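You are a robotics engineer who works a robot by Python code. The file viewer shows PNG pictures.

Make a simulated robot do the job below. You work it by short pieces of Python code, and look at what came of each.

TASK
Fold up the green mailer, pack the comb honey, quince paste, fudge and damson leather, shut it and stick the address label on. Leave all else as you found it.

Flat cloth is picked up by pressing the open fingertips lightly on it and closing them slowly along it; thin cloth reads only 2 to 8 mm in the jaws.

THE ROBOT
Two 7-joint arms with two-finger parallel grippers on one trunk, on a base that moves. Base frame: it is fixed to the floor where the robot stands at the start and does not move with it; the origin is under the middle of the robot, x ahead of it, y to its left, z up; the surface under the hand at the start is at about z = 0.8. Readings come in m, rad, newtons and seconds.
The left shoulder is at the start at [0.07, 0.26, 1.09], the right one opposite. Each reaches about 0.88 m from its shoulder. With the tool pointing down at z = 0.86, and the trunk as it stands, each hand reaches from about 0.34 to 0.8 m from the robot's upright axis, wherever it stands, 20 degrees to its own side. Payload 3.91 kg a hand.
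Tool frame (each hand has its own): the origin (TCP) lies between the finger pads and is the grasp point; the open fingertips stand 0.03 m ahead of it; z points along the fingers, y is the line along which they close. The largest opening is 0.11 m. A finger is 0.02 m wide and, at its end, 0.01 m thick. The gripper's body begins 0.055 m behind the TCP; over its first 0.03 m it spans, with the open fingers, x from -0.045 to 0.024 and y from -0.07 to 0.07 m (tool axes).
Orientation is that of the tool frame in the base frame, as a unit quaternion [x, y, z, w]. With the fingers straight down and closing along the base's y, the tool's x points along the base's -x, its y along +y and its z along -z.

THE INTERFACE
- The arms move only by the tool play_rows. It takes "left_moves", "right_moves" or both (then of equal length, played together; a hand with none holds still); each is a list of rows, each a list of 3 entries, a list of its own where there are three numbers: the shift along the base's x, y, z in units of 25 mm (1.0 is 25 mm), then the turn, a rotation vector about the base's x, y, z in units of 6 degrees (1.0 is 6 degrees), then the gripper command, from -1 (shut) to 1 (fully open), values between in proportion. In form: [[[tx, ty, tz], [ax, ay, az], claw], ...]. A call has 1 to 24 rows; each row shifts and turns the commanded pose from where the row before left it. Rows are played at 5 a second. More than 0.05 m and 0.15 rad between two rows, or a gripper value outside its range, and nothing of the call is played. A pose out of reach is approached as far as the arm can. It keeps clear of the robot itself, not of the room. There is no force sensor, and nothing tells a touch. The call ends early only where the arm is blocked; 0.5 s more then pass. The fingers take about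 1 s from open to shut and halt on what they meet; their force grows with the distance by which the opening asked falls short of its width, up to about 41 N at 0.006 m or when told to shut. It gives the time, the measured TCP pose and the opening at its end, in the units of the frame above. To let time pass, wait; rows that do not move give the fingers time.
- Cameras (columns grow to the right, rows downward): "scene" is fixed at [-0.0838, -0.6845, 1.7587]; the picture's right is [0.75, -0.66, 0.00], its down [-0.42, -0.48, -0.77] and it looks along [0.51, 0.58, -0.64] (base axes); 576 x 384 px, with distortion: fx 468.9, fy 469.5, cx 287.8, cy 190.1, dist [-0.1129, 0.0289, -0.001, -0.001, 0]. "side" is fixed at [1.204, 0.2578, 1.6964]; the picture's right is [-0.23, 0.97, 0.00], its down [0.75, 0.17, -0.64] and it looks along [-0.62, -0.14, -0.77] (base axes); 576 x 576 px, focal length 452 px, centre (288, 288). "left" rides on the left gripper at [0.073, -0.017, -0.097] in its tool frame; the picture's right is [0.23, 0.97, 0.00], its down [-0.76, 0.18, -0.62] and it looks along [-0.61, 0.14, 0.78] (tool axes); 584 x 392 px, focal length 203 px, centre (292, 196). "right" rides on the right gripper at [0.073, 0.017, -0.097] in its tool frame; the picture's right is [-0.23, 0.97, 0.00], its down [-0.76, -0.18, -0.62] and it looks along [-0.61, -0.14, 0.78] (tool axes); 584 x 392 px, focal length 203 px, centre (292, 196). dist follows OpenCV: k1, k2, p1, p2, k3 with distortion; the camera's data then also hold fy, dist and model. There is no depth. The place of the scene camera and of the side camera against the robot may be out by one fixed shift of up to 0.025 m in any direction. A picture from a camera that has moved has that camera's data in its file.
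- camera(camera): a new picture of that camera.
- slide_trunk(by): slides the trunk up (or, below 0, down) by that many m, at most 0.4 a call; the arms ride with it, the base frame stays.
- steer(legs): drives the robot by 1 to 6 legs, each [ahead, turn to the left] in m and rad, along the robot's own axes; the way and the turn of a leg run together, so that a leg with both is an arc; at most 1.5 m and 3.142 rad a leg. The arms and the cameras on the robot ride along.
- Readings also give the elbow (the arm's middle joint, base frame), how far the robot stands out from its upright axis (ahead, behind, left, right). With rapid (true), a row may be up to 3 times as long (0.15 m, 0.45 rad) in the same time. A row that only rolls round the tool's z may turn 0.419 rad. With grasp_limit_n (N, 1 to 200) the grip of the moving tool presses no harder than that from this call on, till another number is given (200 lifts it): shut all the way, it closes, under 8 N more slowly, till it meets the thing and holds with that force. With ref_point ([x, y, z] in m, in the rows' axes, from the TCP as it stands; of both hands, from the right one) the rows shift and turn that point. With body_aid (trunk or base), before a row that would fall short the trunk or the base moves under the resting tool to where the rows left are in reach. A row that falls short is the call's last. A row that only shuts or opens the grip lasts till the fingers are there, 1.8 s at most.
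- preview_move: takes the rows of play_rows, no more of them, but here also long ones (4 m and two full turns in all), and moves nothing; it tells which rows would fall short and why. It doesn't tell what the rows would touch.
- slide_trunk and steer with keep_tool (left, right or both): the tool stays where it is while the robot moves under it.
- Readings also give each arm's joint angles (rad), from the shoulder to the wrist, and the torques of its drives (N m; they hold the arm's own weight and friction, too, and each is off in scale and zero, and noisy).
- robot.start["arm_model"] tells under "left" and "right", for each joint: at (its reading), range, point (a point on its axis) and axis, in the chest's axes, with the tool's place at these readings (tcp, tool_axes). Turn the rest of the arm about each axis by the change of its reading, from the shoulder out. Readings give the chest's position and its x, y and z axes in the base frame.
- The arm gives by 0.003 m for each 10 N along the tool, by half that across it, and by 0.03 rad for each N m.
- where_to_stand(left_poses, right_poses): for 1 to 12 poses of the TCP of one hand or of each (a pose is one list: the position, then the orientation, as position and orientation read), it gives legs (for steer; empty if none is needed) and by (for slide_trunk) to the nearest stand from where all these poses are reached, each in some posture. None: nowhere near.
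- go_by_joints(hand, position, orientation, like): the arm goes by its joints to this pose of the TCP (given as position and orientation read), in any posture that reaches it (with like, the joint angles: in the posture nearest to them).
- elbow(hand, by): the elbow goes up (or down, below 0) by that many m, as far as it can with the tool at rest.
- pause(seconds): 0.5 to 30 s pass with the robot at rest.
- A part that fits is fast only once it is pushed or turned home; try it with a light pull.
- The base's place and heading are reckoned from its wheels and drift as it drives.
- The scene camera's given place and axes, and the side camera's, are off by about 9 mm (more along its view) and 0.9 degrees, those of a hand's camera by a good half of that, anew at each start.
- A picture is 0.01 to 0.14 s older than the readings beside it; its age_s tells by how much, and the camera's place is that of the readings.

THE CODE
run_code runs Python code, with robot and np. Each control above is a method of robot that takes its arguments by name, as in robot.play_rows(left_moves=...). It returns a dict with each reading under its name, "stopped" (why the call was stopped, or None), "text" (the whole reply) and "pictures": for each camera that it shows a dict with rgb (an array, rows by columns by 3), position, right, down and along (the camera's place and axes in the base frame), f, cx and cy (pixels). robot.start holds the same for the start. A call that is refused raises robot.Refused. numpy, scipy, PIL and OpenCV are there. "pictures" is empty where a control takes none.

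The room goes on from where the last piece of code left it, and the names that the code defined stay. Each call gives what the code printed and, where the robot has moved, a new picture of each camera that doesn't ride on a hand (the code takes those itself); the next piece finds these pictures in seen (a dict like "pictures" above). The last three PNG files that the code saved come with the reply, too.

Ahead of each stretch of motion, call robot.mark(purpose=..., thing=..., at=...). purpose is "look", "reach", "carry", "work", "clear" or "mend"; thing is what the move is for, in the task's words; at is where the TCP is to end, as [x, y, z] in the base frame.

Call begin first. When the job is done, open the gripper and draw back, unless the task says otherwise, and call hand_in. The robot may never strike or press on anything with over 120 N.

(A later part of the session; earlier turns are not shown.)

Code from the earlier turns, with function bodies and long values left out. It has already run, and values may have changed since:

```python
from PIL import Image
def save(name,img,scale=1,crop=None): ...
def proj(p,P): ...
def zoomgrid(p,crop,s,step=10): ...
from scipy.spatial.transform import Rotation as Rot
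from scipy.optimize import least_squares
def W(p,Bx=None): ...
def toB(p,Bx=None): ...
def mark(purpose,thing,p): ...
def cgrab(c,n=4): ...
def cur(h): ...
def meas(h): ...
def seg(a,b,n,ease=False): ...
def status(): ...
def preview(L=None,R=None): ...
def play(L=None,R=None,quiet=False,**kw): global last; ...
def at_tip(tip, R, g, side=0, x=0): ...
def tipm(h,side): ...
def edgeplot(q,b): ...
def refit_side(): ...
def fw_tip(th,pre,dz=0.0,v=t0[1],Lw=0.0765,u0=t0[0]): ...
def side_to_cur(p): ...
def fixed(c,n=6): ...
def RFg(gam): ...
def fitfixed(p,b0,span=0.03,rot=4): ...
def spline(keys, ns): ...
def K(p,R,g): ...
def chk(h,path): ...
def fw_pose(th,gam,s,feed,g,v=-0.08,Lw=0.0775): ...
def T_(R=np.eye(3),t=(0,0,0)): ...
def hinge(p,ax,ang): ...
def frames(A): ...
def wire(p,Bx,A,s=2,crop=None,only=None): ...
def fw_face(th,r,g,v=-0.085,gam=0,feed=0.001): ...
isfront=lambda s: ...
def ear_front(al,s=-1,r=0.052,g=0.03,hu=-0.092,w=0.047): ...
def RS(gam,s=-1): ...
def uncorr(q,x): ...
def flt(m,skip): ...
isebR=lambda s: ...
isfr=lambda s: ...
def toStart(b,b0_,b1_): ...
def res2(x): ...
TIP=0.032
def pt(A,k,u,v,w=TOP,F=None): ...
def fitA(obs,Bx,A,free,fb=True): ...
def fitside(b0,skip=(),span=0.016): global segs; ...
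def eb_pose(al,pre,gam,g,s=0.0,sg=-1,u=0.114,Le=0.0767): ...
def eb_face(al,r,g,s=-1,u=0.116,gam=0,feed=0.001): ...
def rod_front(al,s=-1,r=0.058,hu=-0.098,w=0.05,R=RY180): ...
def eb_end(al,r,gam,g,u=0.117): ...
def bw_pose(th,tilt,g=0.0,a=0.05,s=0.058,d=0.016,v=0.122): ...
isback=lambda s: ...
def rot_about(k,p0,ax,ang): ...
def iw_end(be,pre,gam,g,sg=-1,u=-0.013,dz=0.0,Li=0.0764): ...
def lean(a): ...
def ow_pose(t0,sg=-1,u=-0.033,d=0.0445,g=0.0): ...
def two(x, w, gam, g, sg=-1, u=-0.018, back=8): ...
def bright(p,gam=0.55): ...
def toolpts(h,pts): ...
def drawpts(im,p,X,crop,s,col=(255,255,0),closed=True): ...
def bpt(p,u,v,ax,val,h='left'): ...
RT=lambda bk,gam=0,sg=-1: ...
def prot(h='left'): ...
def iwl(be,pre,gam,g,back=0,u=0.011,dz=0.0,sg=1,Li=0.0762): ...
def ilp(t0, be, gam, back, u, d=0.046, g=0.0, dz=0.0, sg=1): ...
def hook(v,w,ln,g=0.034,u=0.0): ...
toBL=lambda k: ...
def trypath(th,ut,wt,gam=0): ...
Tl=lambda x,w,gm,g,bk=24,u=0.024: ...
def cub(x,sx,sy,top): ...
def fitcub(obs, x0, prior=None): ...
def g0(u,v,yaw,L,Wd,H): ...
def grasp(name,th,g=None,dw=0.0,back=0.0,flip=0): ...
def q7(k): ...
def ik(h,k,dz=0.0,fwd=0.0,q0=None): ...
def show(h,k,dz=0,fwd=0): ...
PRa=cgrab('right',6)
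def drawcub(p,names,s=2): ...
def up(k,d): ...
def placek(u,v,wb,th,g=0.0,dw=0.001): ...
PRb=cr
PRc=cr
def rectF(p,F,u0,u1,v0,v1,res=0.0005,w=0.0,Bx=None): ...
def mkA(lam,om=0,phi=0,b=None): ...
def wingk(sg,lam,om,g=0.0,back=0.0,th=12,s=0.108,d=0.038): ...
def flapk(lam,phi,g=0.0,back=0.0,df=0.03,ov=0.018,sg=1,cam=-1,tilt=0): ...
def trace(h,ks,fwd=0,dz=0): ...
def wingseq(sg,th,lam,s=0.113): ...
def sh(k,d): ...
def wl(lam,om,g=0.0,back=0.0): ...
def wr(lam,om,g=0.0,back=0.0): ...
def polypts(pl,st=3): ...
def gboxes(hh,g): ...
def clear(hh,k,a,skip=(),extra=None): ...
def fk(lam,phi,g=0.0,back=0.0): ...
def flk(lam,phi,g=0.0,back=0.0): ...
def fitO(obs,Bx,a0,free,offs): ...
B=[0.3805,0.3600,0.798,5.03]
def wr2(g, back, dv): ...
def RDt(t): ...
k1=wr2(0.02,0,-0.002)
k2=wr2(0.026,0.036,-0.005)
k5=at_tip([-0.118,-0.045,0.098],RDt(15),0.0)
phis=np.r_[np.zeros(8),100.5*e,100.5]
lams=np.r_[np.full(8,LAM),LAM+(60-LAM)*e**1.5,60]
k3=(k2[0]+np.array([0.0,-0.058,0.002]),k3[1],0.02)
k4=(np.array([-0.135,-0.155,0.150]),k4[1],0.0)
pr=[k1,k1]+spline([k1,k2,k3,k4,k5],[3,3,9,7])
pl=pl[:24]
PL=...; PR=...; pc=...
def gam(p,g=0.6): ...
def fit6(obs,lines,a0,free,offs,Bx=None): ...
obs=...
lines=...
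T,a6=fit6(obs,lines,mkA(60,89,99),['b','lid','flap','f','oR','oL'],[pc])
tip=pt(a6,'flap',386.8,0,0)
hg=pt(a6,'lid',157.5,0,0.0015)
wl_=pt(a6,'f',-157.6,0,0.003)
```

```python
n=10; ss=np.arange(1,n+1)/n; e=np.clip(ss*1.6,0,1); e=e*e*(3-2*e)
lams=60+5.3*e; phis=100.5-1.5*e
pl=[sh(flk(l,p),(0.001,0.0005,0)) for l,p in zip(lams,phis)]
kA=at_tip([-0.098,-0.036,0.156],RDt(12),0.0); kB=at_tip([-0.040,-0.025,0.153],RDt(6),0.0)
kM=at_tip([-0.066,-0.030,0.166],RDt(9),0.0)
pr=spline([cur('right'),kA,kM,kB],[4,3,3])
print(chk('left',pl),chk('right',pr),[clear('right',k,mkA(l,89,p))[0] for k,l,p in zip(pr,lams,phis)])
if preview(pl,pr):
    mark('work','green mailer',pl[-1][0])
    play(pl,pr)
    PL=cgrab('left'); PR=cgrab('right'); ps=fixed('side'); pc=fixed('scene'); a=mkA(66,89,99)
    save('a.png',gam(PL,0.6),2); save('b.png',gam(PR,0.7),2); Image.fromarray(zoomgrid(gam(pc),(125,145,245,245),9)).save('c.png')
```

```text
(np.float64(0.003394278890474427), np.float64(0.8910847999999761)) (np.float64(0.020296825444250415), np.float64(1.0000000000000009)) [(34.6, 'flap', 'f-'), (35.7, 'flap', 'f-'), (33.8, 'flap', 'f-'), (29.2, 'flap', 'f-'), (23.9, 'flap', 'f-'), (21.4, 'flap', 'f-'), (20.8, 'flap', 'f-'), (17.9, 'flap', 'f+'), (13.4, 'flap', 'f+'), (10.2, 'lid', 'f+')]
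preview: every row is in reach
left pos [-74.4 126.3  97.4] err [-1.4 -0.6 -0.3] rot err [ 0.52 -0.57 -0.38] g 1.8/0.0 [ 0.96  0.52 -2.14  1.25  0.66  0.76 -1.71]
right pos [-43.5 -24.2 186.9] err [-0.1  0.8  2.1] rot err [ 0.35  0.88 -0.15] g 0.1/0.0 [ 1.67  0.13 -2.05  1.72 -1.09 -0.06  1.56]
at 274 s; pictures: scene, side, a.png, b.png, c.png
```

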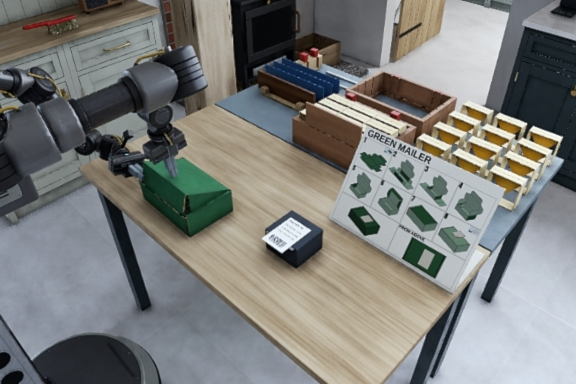

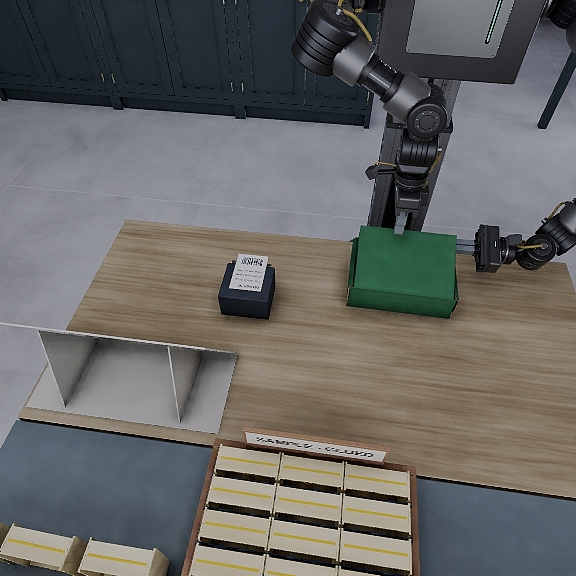

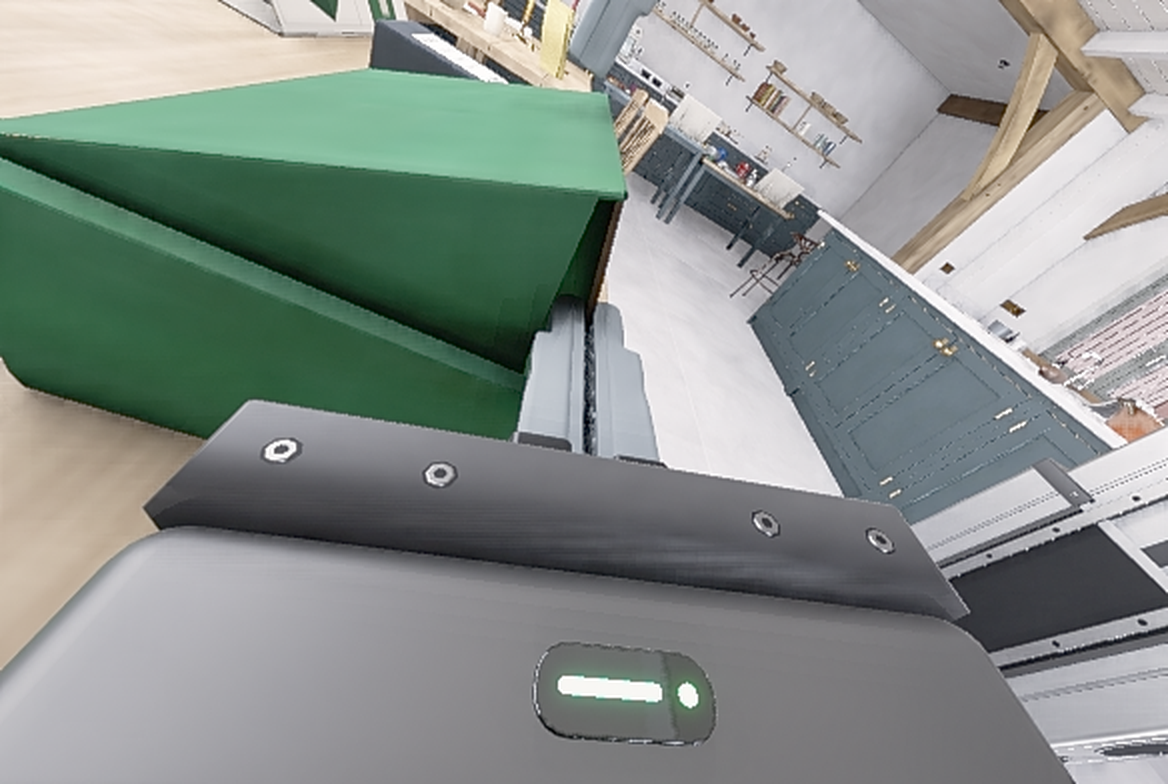

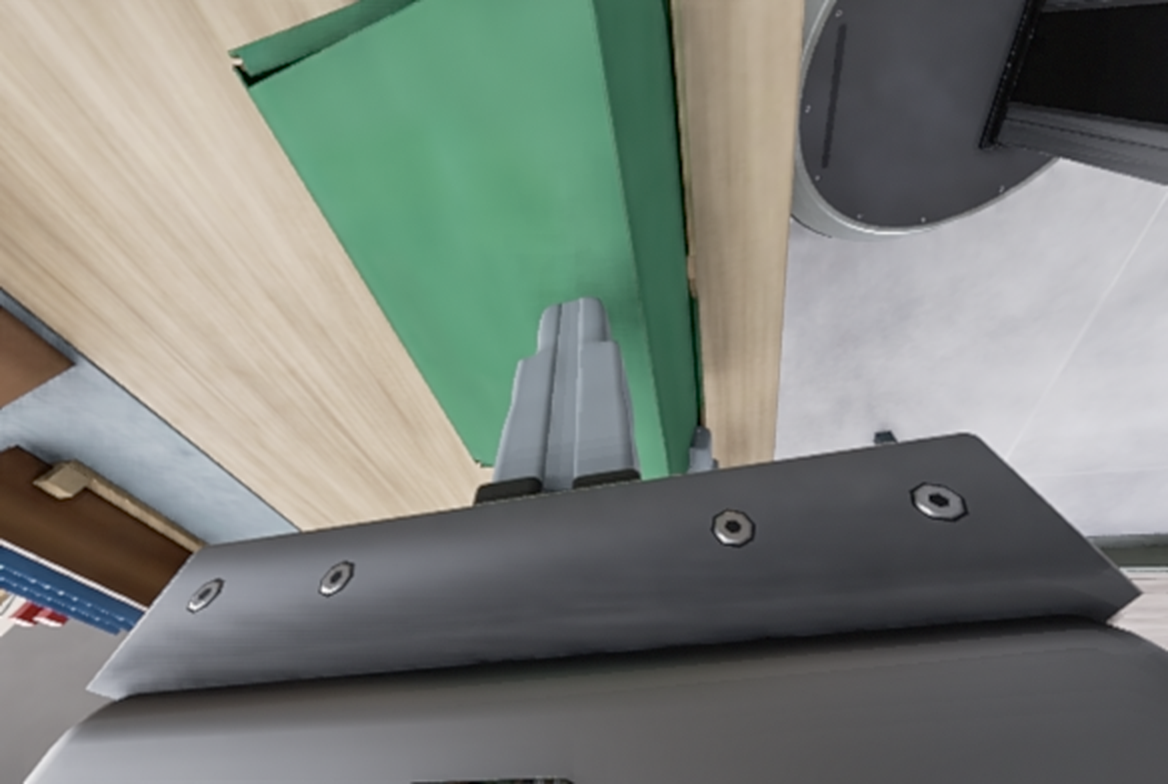

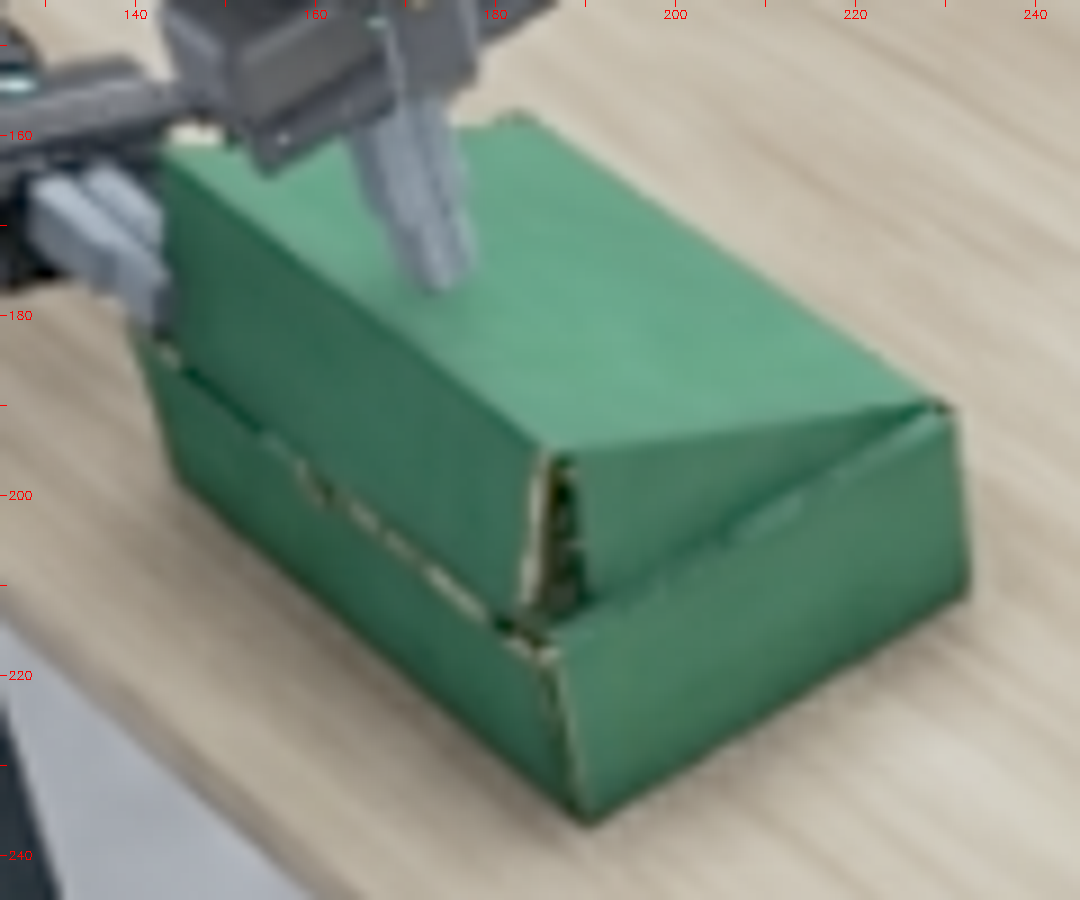

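```python
Image.fromarray(zoomgrid(gam(PR,0.5),(280,0,380,240),5)).save('a.png')
Image.fromarray(zoomgrid(gam(PL,0.5),(0,10,330,240),4)).save('b.png')
obs=[(PR,'oR',81.5,-203,114.5,26.5,0),(PR,'lid',157.5,-113,124,43,0),
     (PL,'lid',316,113,313,97,0),(PL,'lid',316,-113,304,47,0),(PL,'lid',157.5,-113,183,35,0),(PL,'base',81.5,126.5,11,193,0),
     (pc,'base',-82.5,-126.5,190.5,237,0),(pc,'base',82.5,-126.5,233,211,0),(pc,'oR',81.5,-203,231.5,191.5,0),(pc,'oR',-81.5,-203,187,217,0),(pc,'lid',316,-113,186.5,195.3,0),(pc,'lid',316,113,143,161.5,0),(pc,'b',157.5,122,183,157,0),(pc,'base',-82.5,126.5,144.5,198,0)]
lines=[(PR,'lid',(316,-90),(316,90),0,[(297,0),(333,235)]),(PR,'lid',(157.5,-100),(157.5,100),0,[(224,210)]),
       (PL,'oL',(81,203),(-50,203),0,[(0,93),(255,196)]),(PL,'lid',(170,113),(316,113),0,[(20,69.5)])]
T,a6=fit6(obs,lines,dict(mkA(66,89,100),f=86.5),['b','lid'],[pc])
print('lam',a6['b']+a6['lid']-90)
tip=pt(a6,'flap',386.8,0,0); hg=pt(a6,'lid',157.5,0,0.0015); wl_=pt(a6,'f',-157.6,0,0.003)
print('tip',tip*1e3,'wall',wl_*1e3)
print('B: hinge',toB(T(hg))*1e3,'front',toB(T(pt(a6,'lid',316,-25,0)))*1e3,'s=140',toB(T(pt(a6,'lid',297.5,-25,0)))*1e3, 'rtip',tipm('right',0)*1e3)
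```

```text
[ 0.4 -1.5  3.1] [ 0.04  0.23 -0.46] {'b': 88.6, 'lid': 67.8} [[-0.8, 0.2]]
[-1.5 -3.  -0.3  1.   0.8  0.1 -0.5  0.9 -0.2  0.4 -1.2  2.7 -0.4  0.8  0.6 -0.2 -0.5 -0.4 -0.4  0.4  0.  -1.   0.4 -0.5  1.1  0.8 -0.6  0.1  0.1  0.6 -0.1
 -0.8  0.4  0.5]
lam 66.37711780940515
tip [-80.4449   0.      73.0347] wall [-84.1791   0.      78.0487]
B: hinge [83.653  -2.2732 80.7442] front [-60.9047 -26.1488 146.1853] s=140 [-43.9849 -26.2806 138.7051] rtip [-40.6289 -23.9932 155.0285]
at 274 s; pictures: a.png, b.png
```

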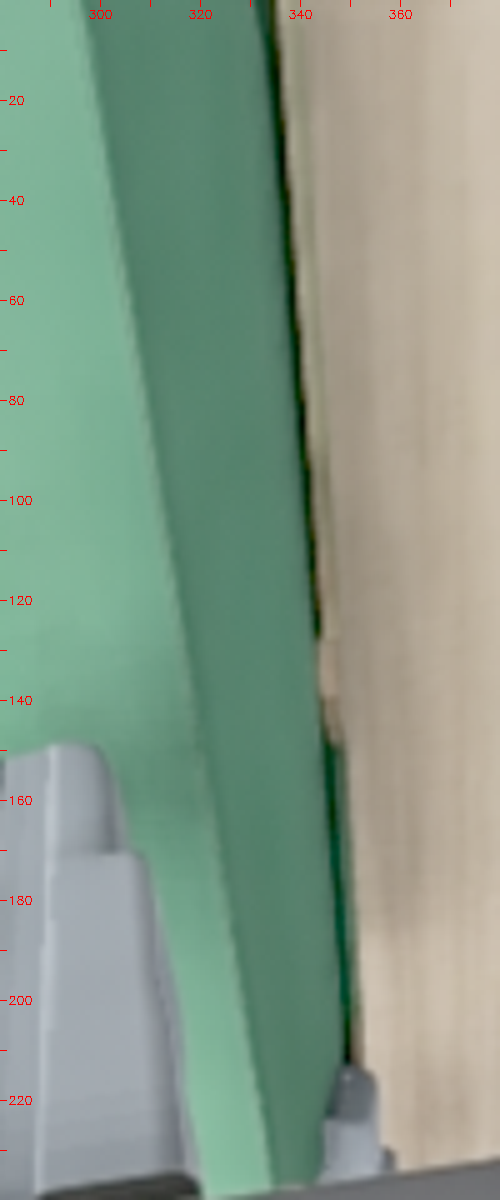

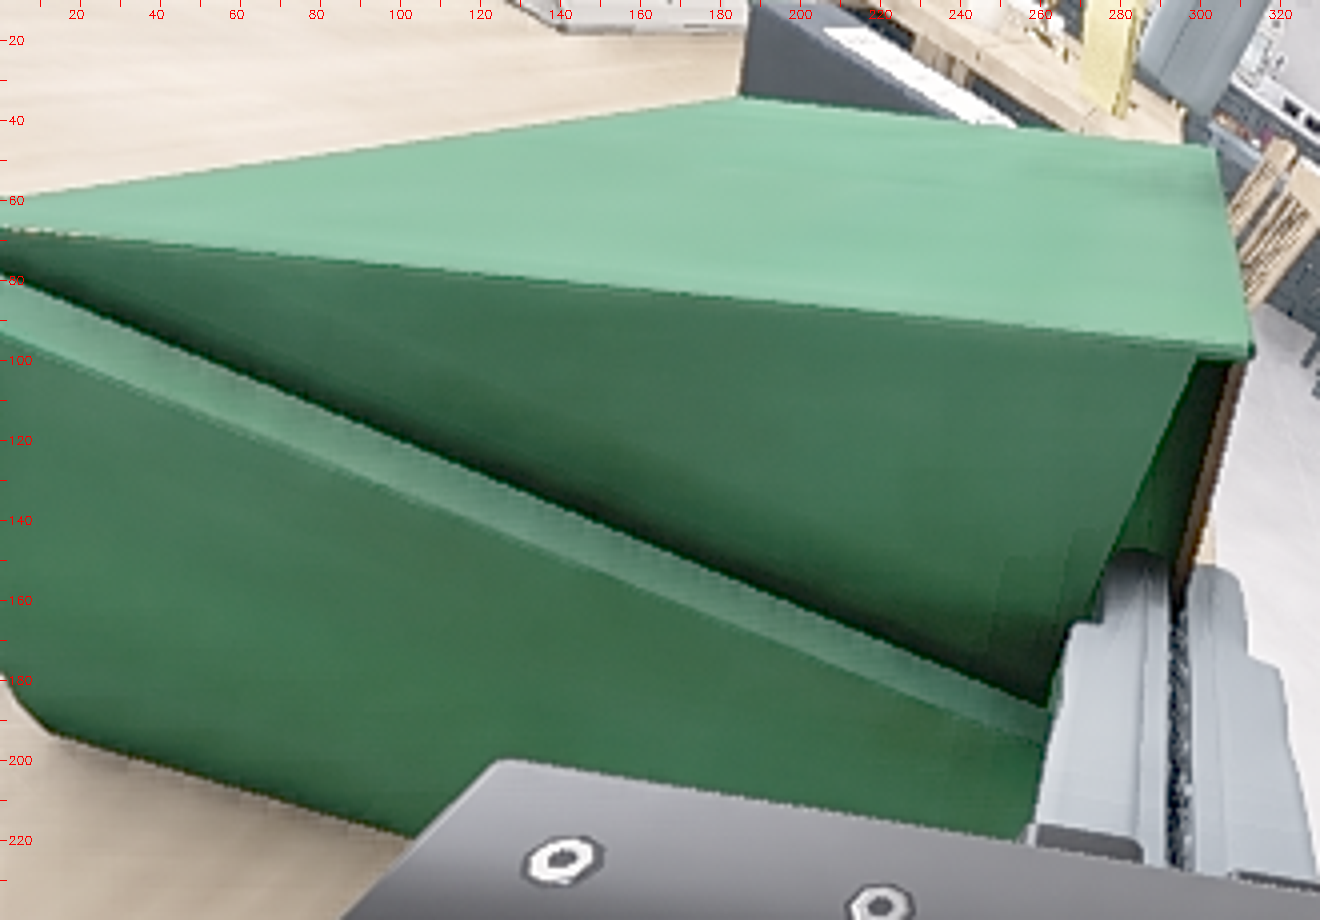

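```python
l0=cur('left'); r0=cur('right')
r1=sh(r0,(-0.001,0,-0.0135)); r2=sh(r1,(-0.001,0,-0.0025)); r3=sh(r2,(-0.0005,0,-0.001))
yl=l0[1][:,1]*np.sign(-l0[1][0,1])   # closing axis, to the front
print(yl)
l1=(l0[0]+yl*0.0042+np.array([0,0,0.0003]),l0[1],0.010)
l2=(l1[0]-l0[1][:,2]*0.045+np.array([0,0,0.002]),l0[1],0.010)
pr=seg(r0,r1,4,'out')+seg(r1,r2,3)+seg(r2,r3,4)
pl=[l0]*4+[(l0[0]+yl*0.001,l0[1],0.010),(l0[0]+yl*0.0035,l0[1],0.010),l1]+seg(l1,l2,4,True)
mark('work','green mailer',r3[0])
play(pl,pr)
PL=cgrab('left'); PR=cgrab('right'); ps=fixed('side'); pc=fixed('scene')
save('a.png',gam(PL,0.6),2); save('b.png',gam(PR,0.7),2); Image.fromarray(zoomgrid(gam(pc),(125,145,245,245),9)).save('c.png')
```

```text
[-0.9627  0.      0.2706]
left pos [-77.2 172.5 103.1] err [-0.5  0.7  0.4] rot err [ 0.77 -0.51 -0.71] g 9.5/10.0 [ 0.97  0.61 -2.15  1.27  0.67  0.83 -1.71]
right pos [-45.8 -24.5 171.2] err [0.  0.5 3.4] rot err [ 0.35  0.88 -0.15] g 0.1/0.0 [ 1.64  0.13 -2.06  1.71 -1.08 -0.08  1.55]
at 276 s; pictures: scene, side, a.png, b.png, c.png
```

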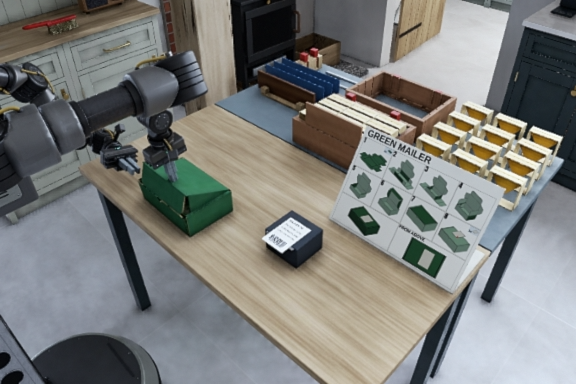

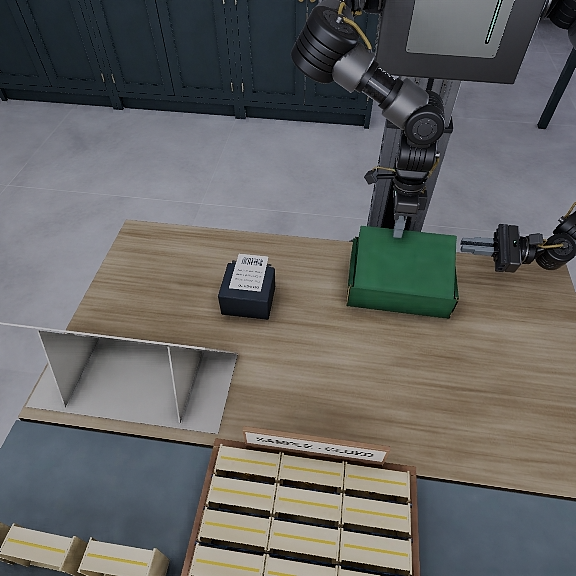

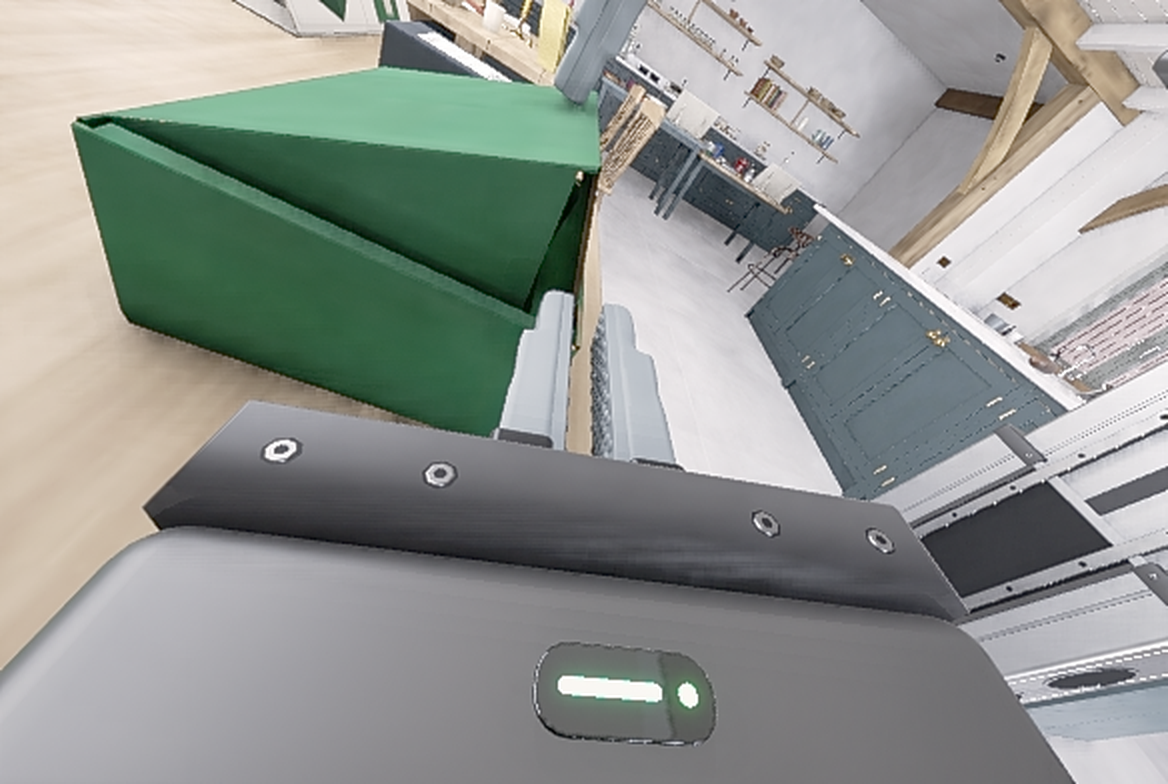

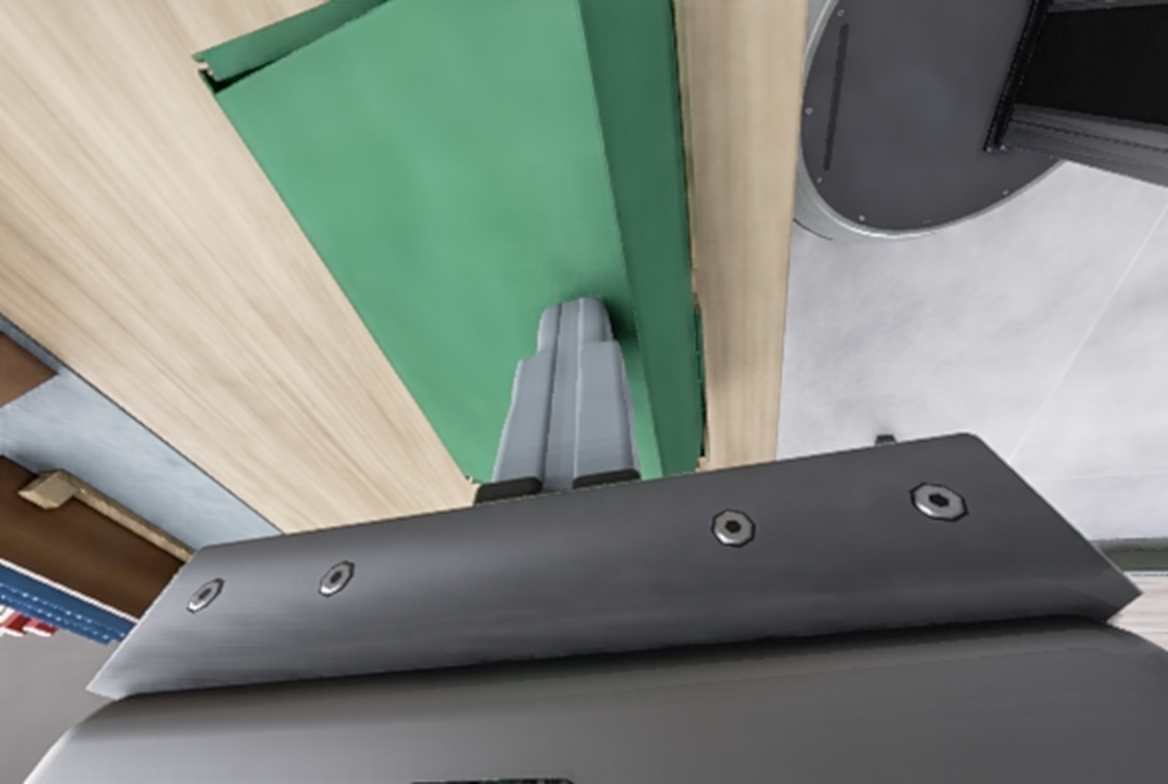

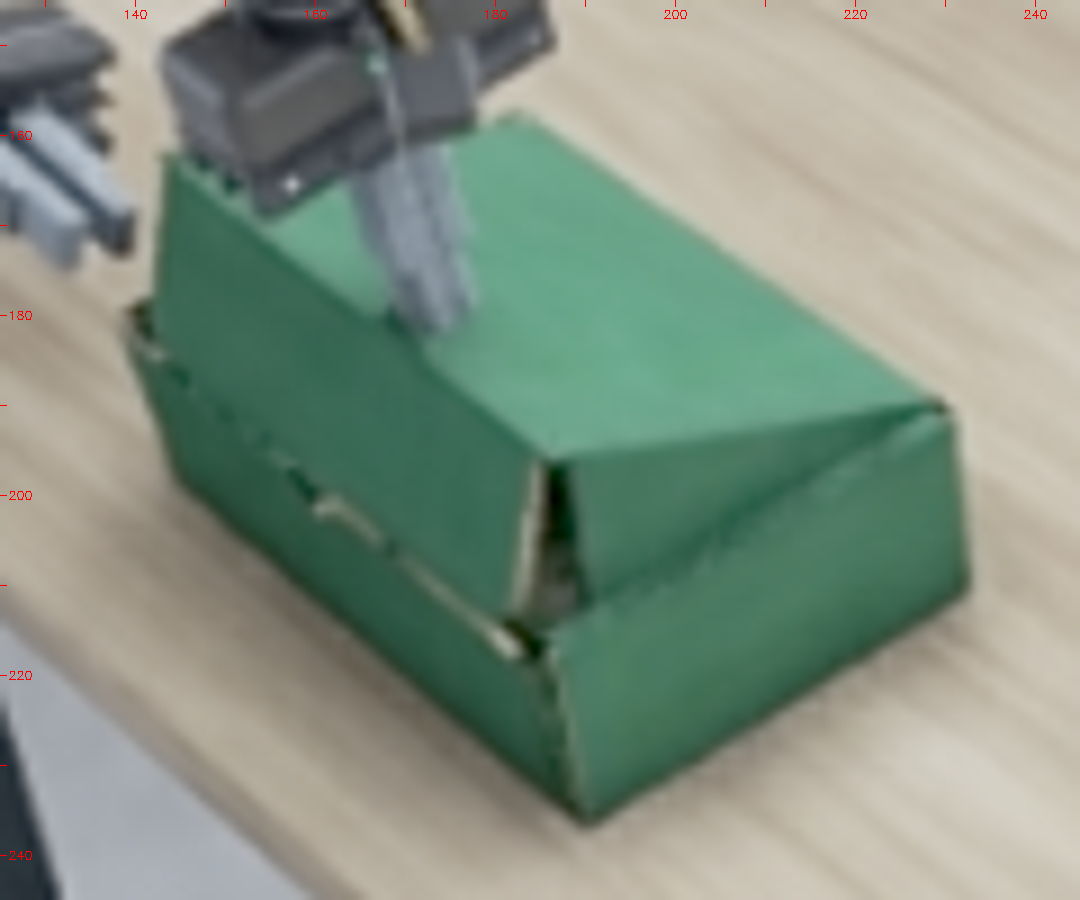

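```python
r0=cur('right'); c0=r0[0]+r0[1]@np.array([0,0.009,TIP]); print(c0*1e3)
HG=np.array([0.0836,0,0.0795]); d0=c0-HG; rad=np.hypot(d0[0],d0[2]); a0=np.arctan2(d0[2],-d0[0]); print(rad,np.degrees(a0))
n=9; ss=np.arange(1,n+1)/n; e=0.4*ss+0.6*ss*ss*(3-2*ss); pr=[]
for x in e:
    an=a0*(1-x)+np.radians(0.3)*x; R_=RDt(6-4*x)
    c=np.array([HG[0]-rad*np.cos(an),c0[1],HG[2]+rad*np.sin(an)])
    pr.append((c-R_@np.array([0,0.009,TIP]),R_,0.0))
if preview(None,pr):
    mark('work','green mailer',pr[-1][0])
    play(None,pr)
    print('tip',tipm('right',0)*1e3)
    PL=cgrab('left'); PR=cgrab('right'); ps=fixed('side'); pc=fixed('scene')
    save('a.png',gam(PL,0.6),2); save('b.png',gam(PR,0.7),2); Image.fromarray(zoomgrid(gam(pc),(125,145,245,245),9)).save('c.png')
```

```text
[-51.4507 -25.     135.0592]
0.14603260030200002 22.362043566795798
preview: every row is in reach
left pos [-77.1 172.3 103. ] err [-0.4  0.5  0.3] rot err [ 0.84 -0.46 -0.66] g 9.5/10.0 [ 0.97  0.61 -2.15  1.27  0.67  0.83 -1.71]
right pos [-55.9 -24.7 115.3] err [-1.3  0.3  2.7] rot err [0.43 0.68 0.08] g 0.1/0.0 [ 1.52  0.11 -2.09  1.59 -1.04 -0.08  1.46]
tip [-55.1455 -24.4557  83.3093]
at 278 s; pictures: scene, side, a.png, b.png, c.png
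```

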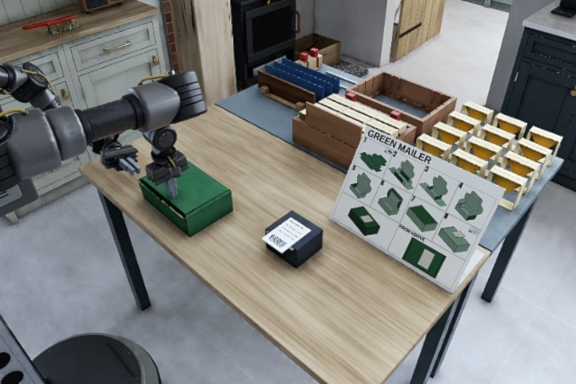

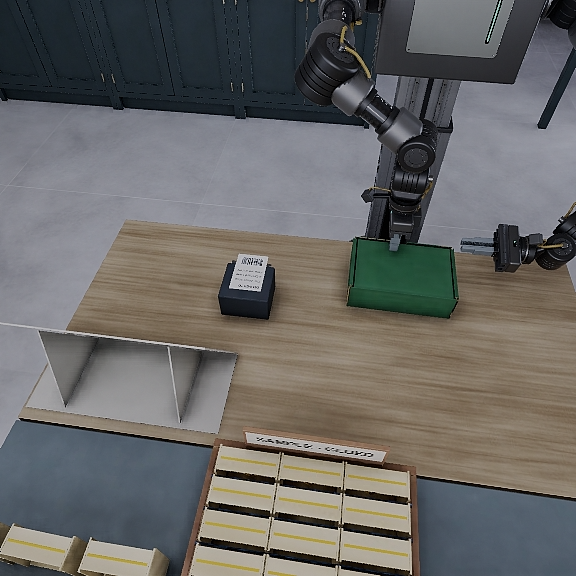

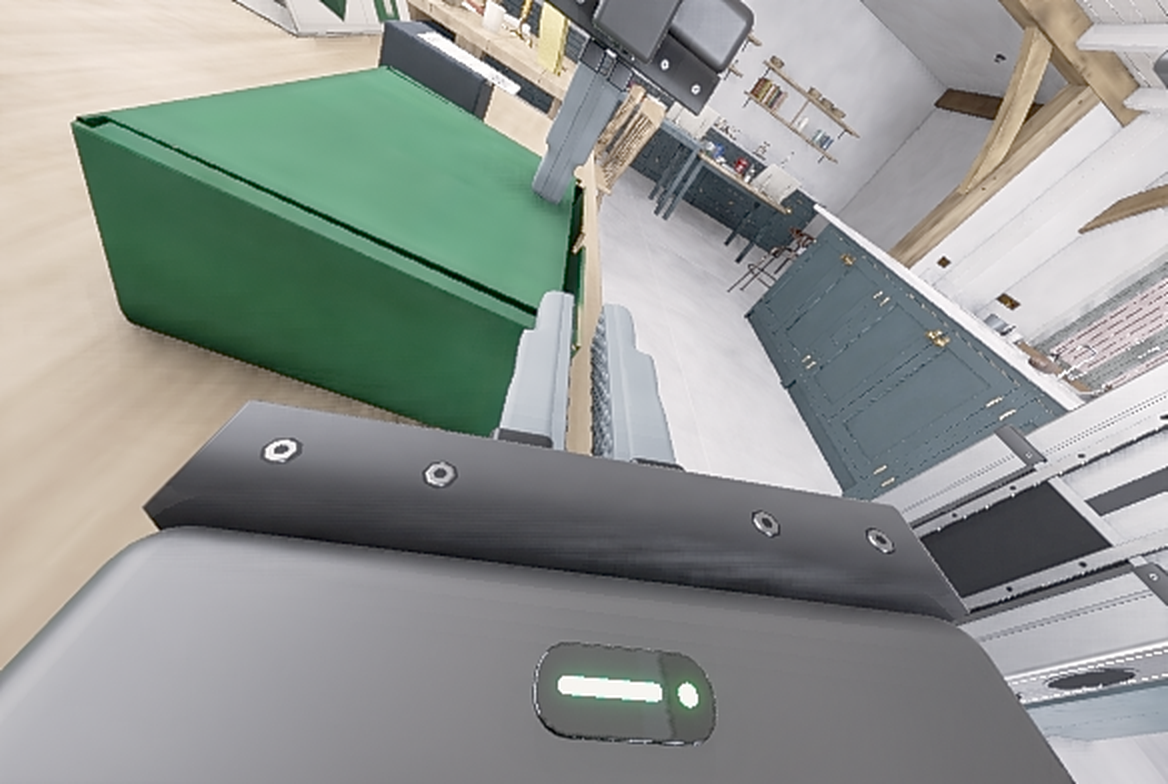

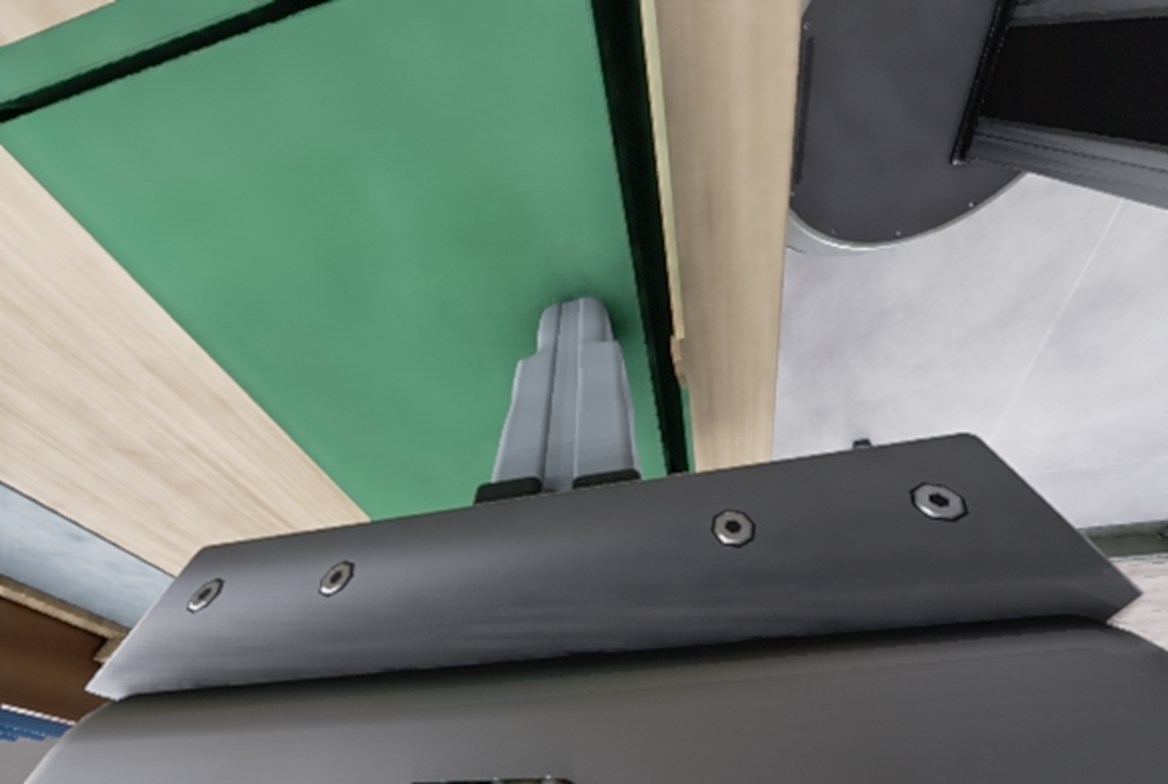

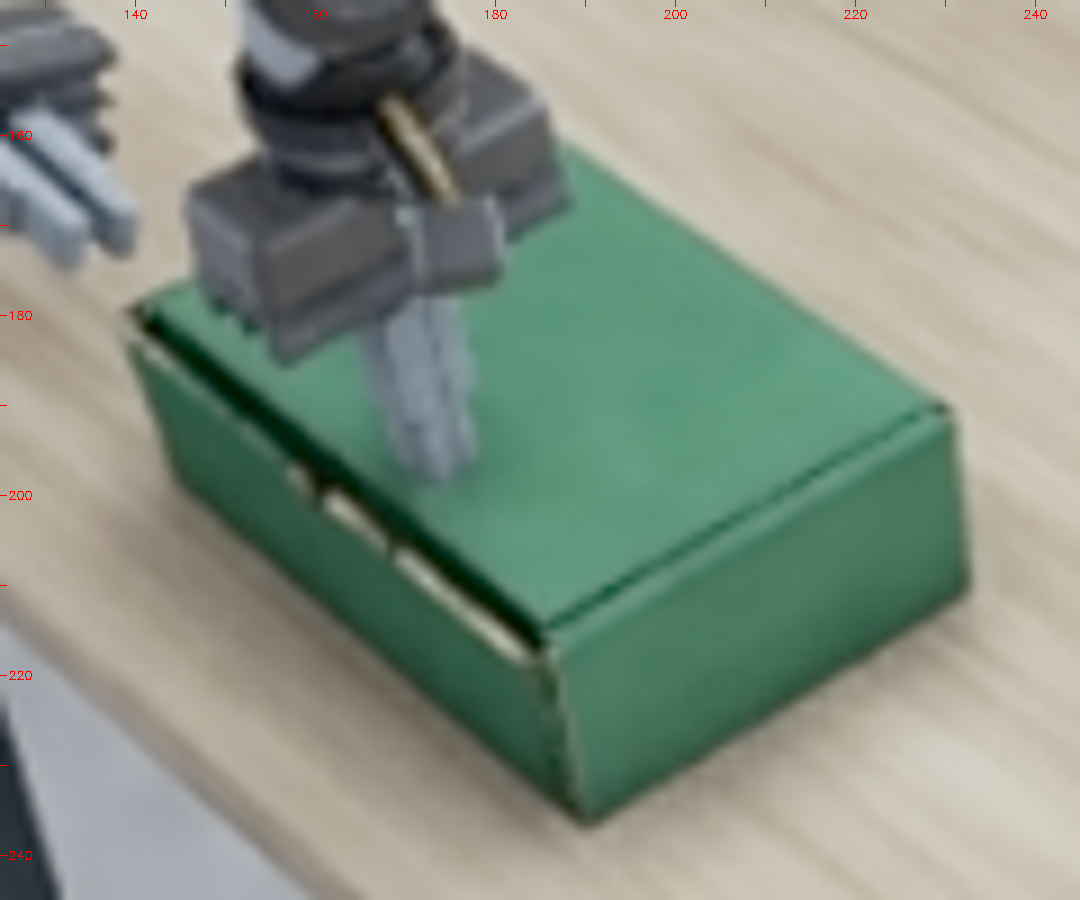

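```python
Image.fromarray(zoomgrid(gam(PL,0.5),(20,20,320,220),4)).save('a.png')
Image.fromarray(zoomgrid(gam(ps,0.6),(335,225,475,325),8)).save('b.png')
Image.fromarray(zoomgrid(gam(PR,0.5),(280,0,380,240),5)).save('c.png')
```

```text
at 278 s; pictures: a.png, b.png, c.png
```

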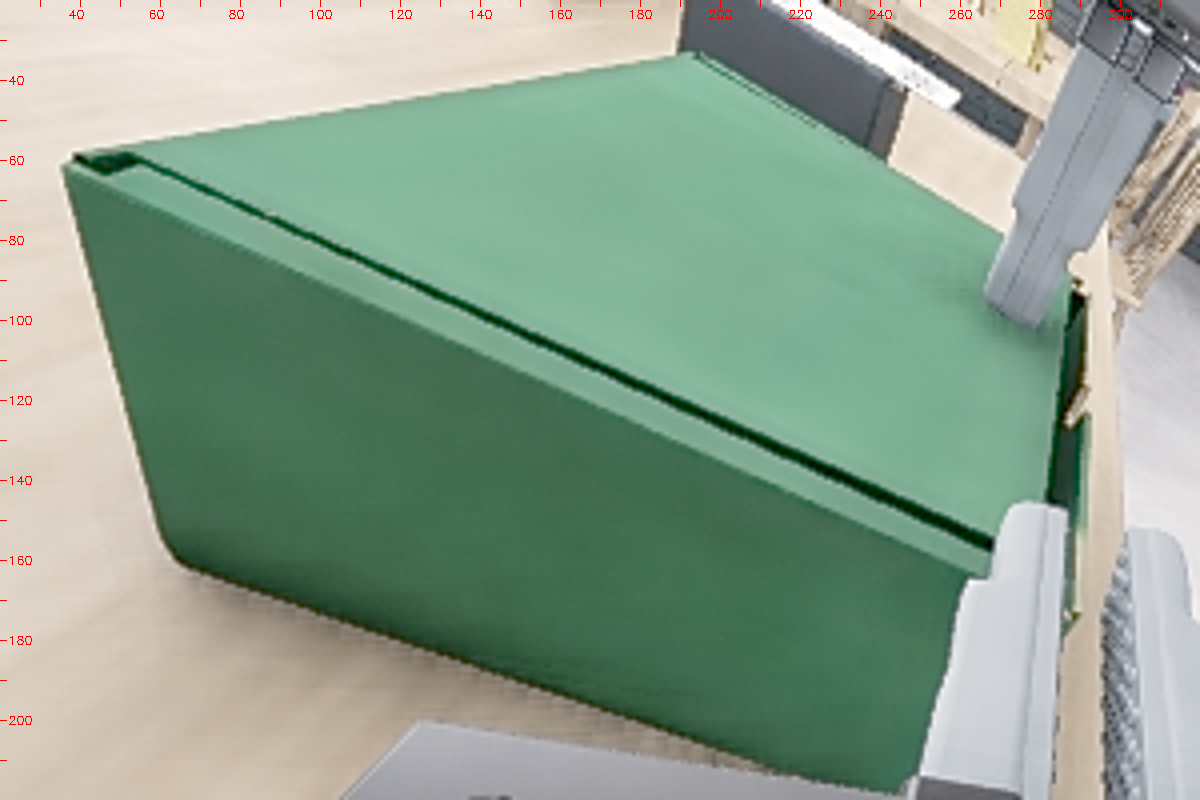

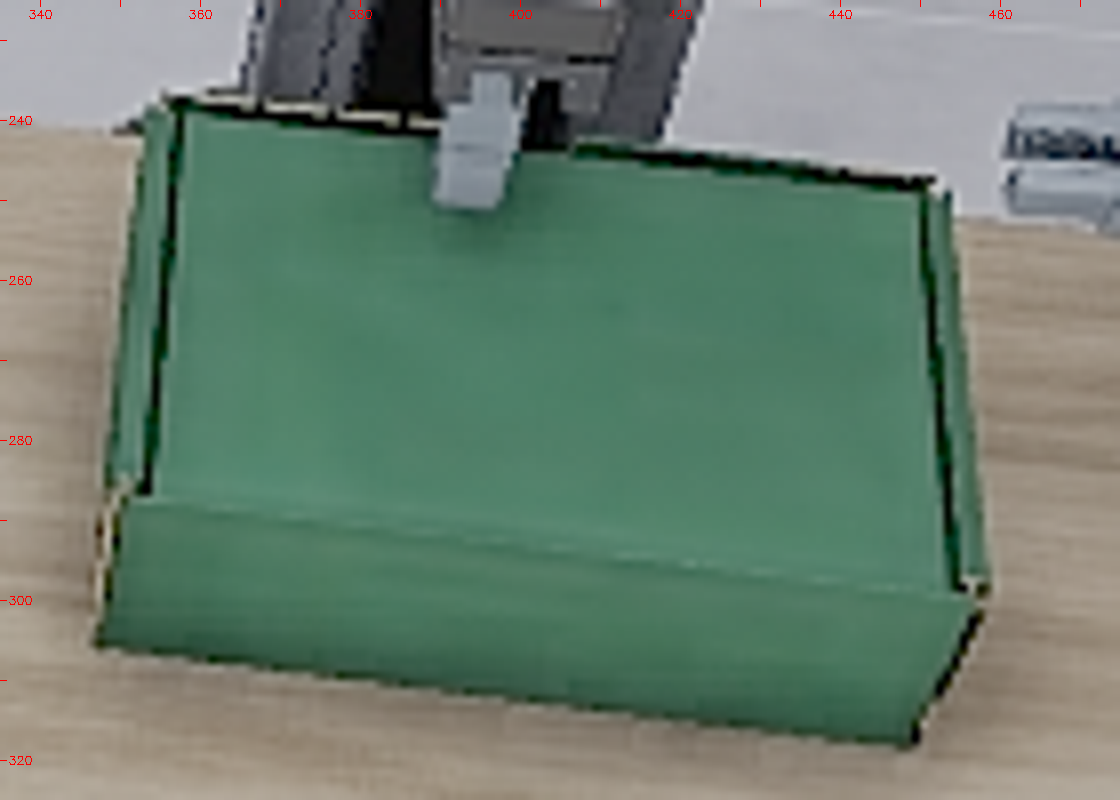

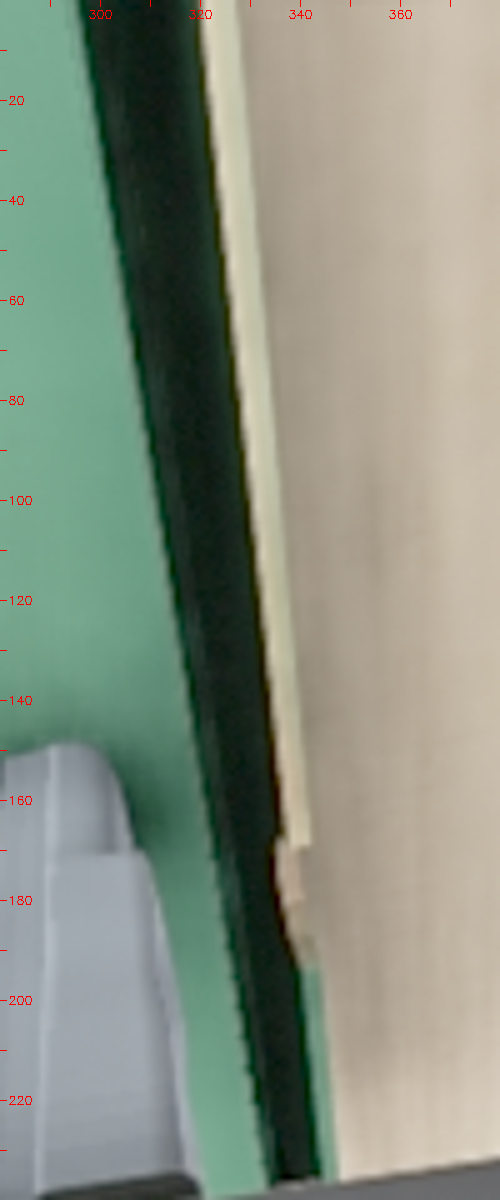

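```python
ps=fixed('side',10); pc=fixed('scene',10)
Image.fromarray(zoomgrid(ps,(210,245,285,325),10)).save('a.png')
Image.fromarray(zoomgrid(pc,(250,200,335,275),10)).save('b.png')
save('c.png',pc,6,(325,120,510,295))
```

```text
at 278 s; pictures: a.png, b.png, c.png
```

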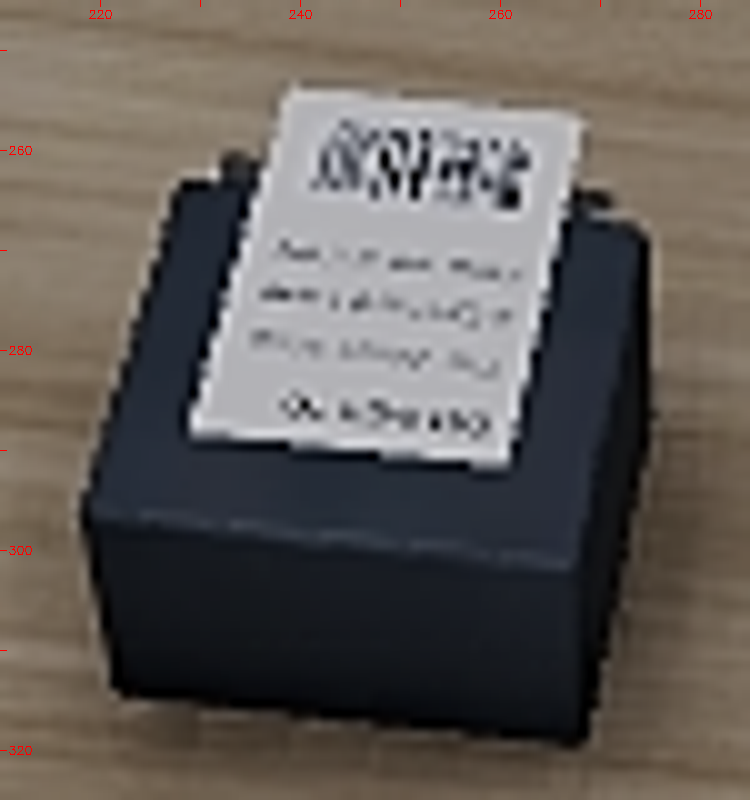

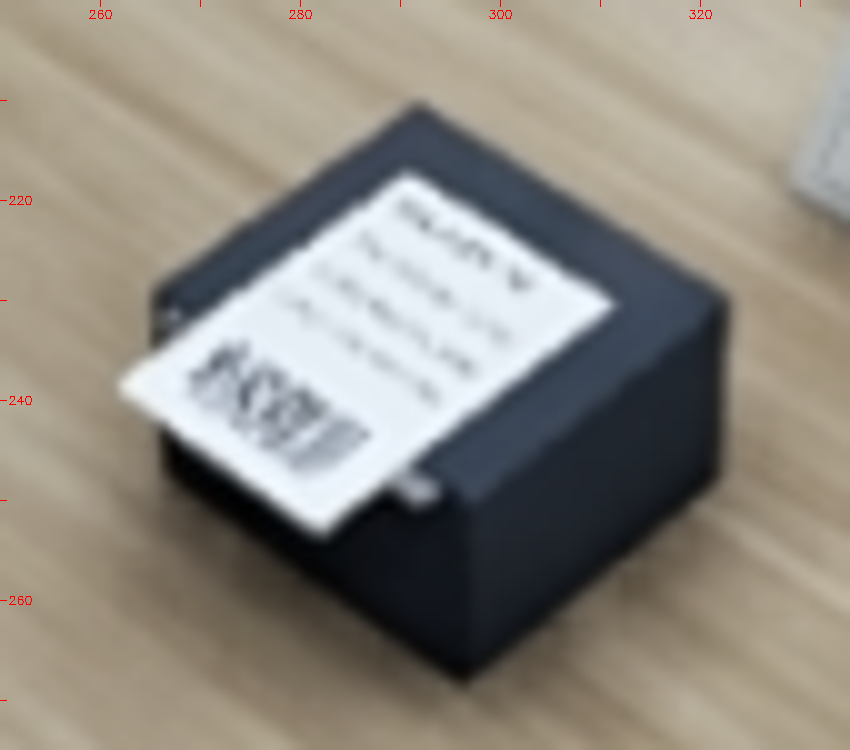

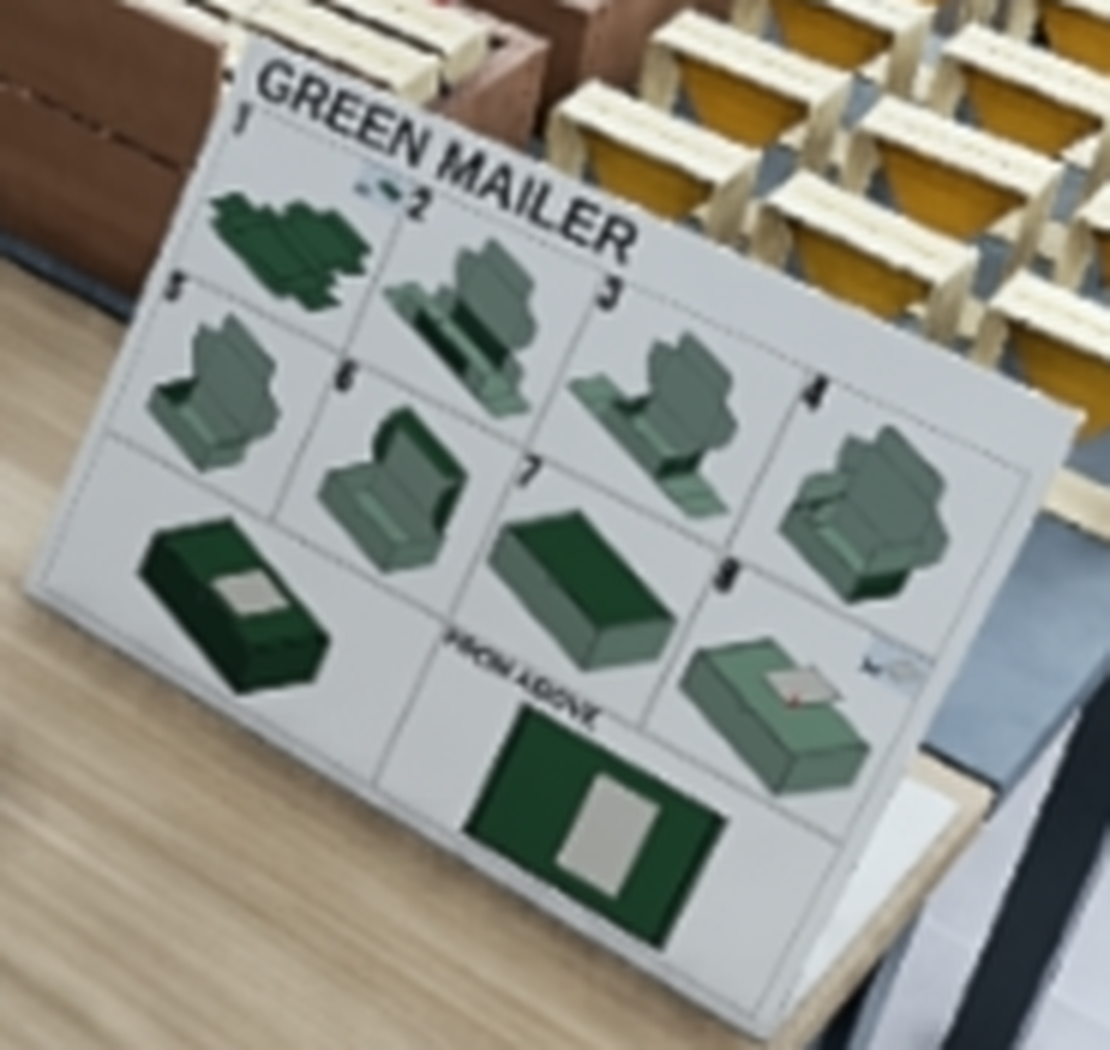

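```python
save('a.png',PRa,2); save('b.png',PRb,2); save('c.png',PRc,2)
```

```text
at 278 s; pictures: a.png, b.png, c.png
```

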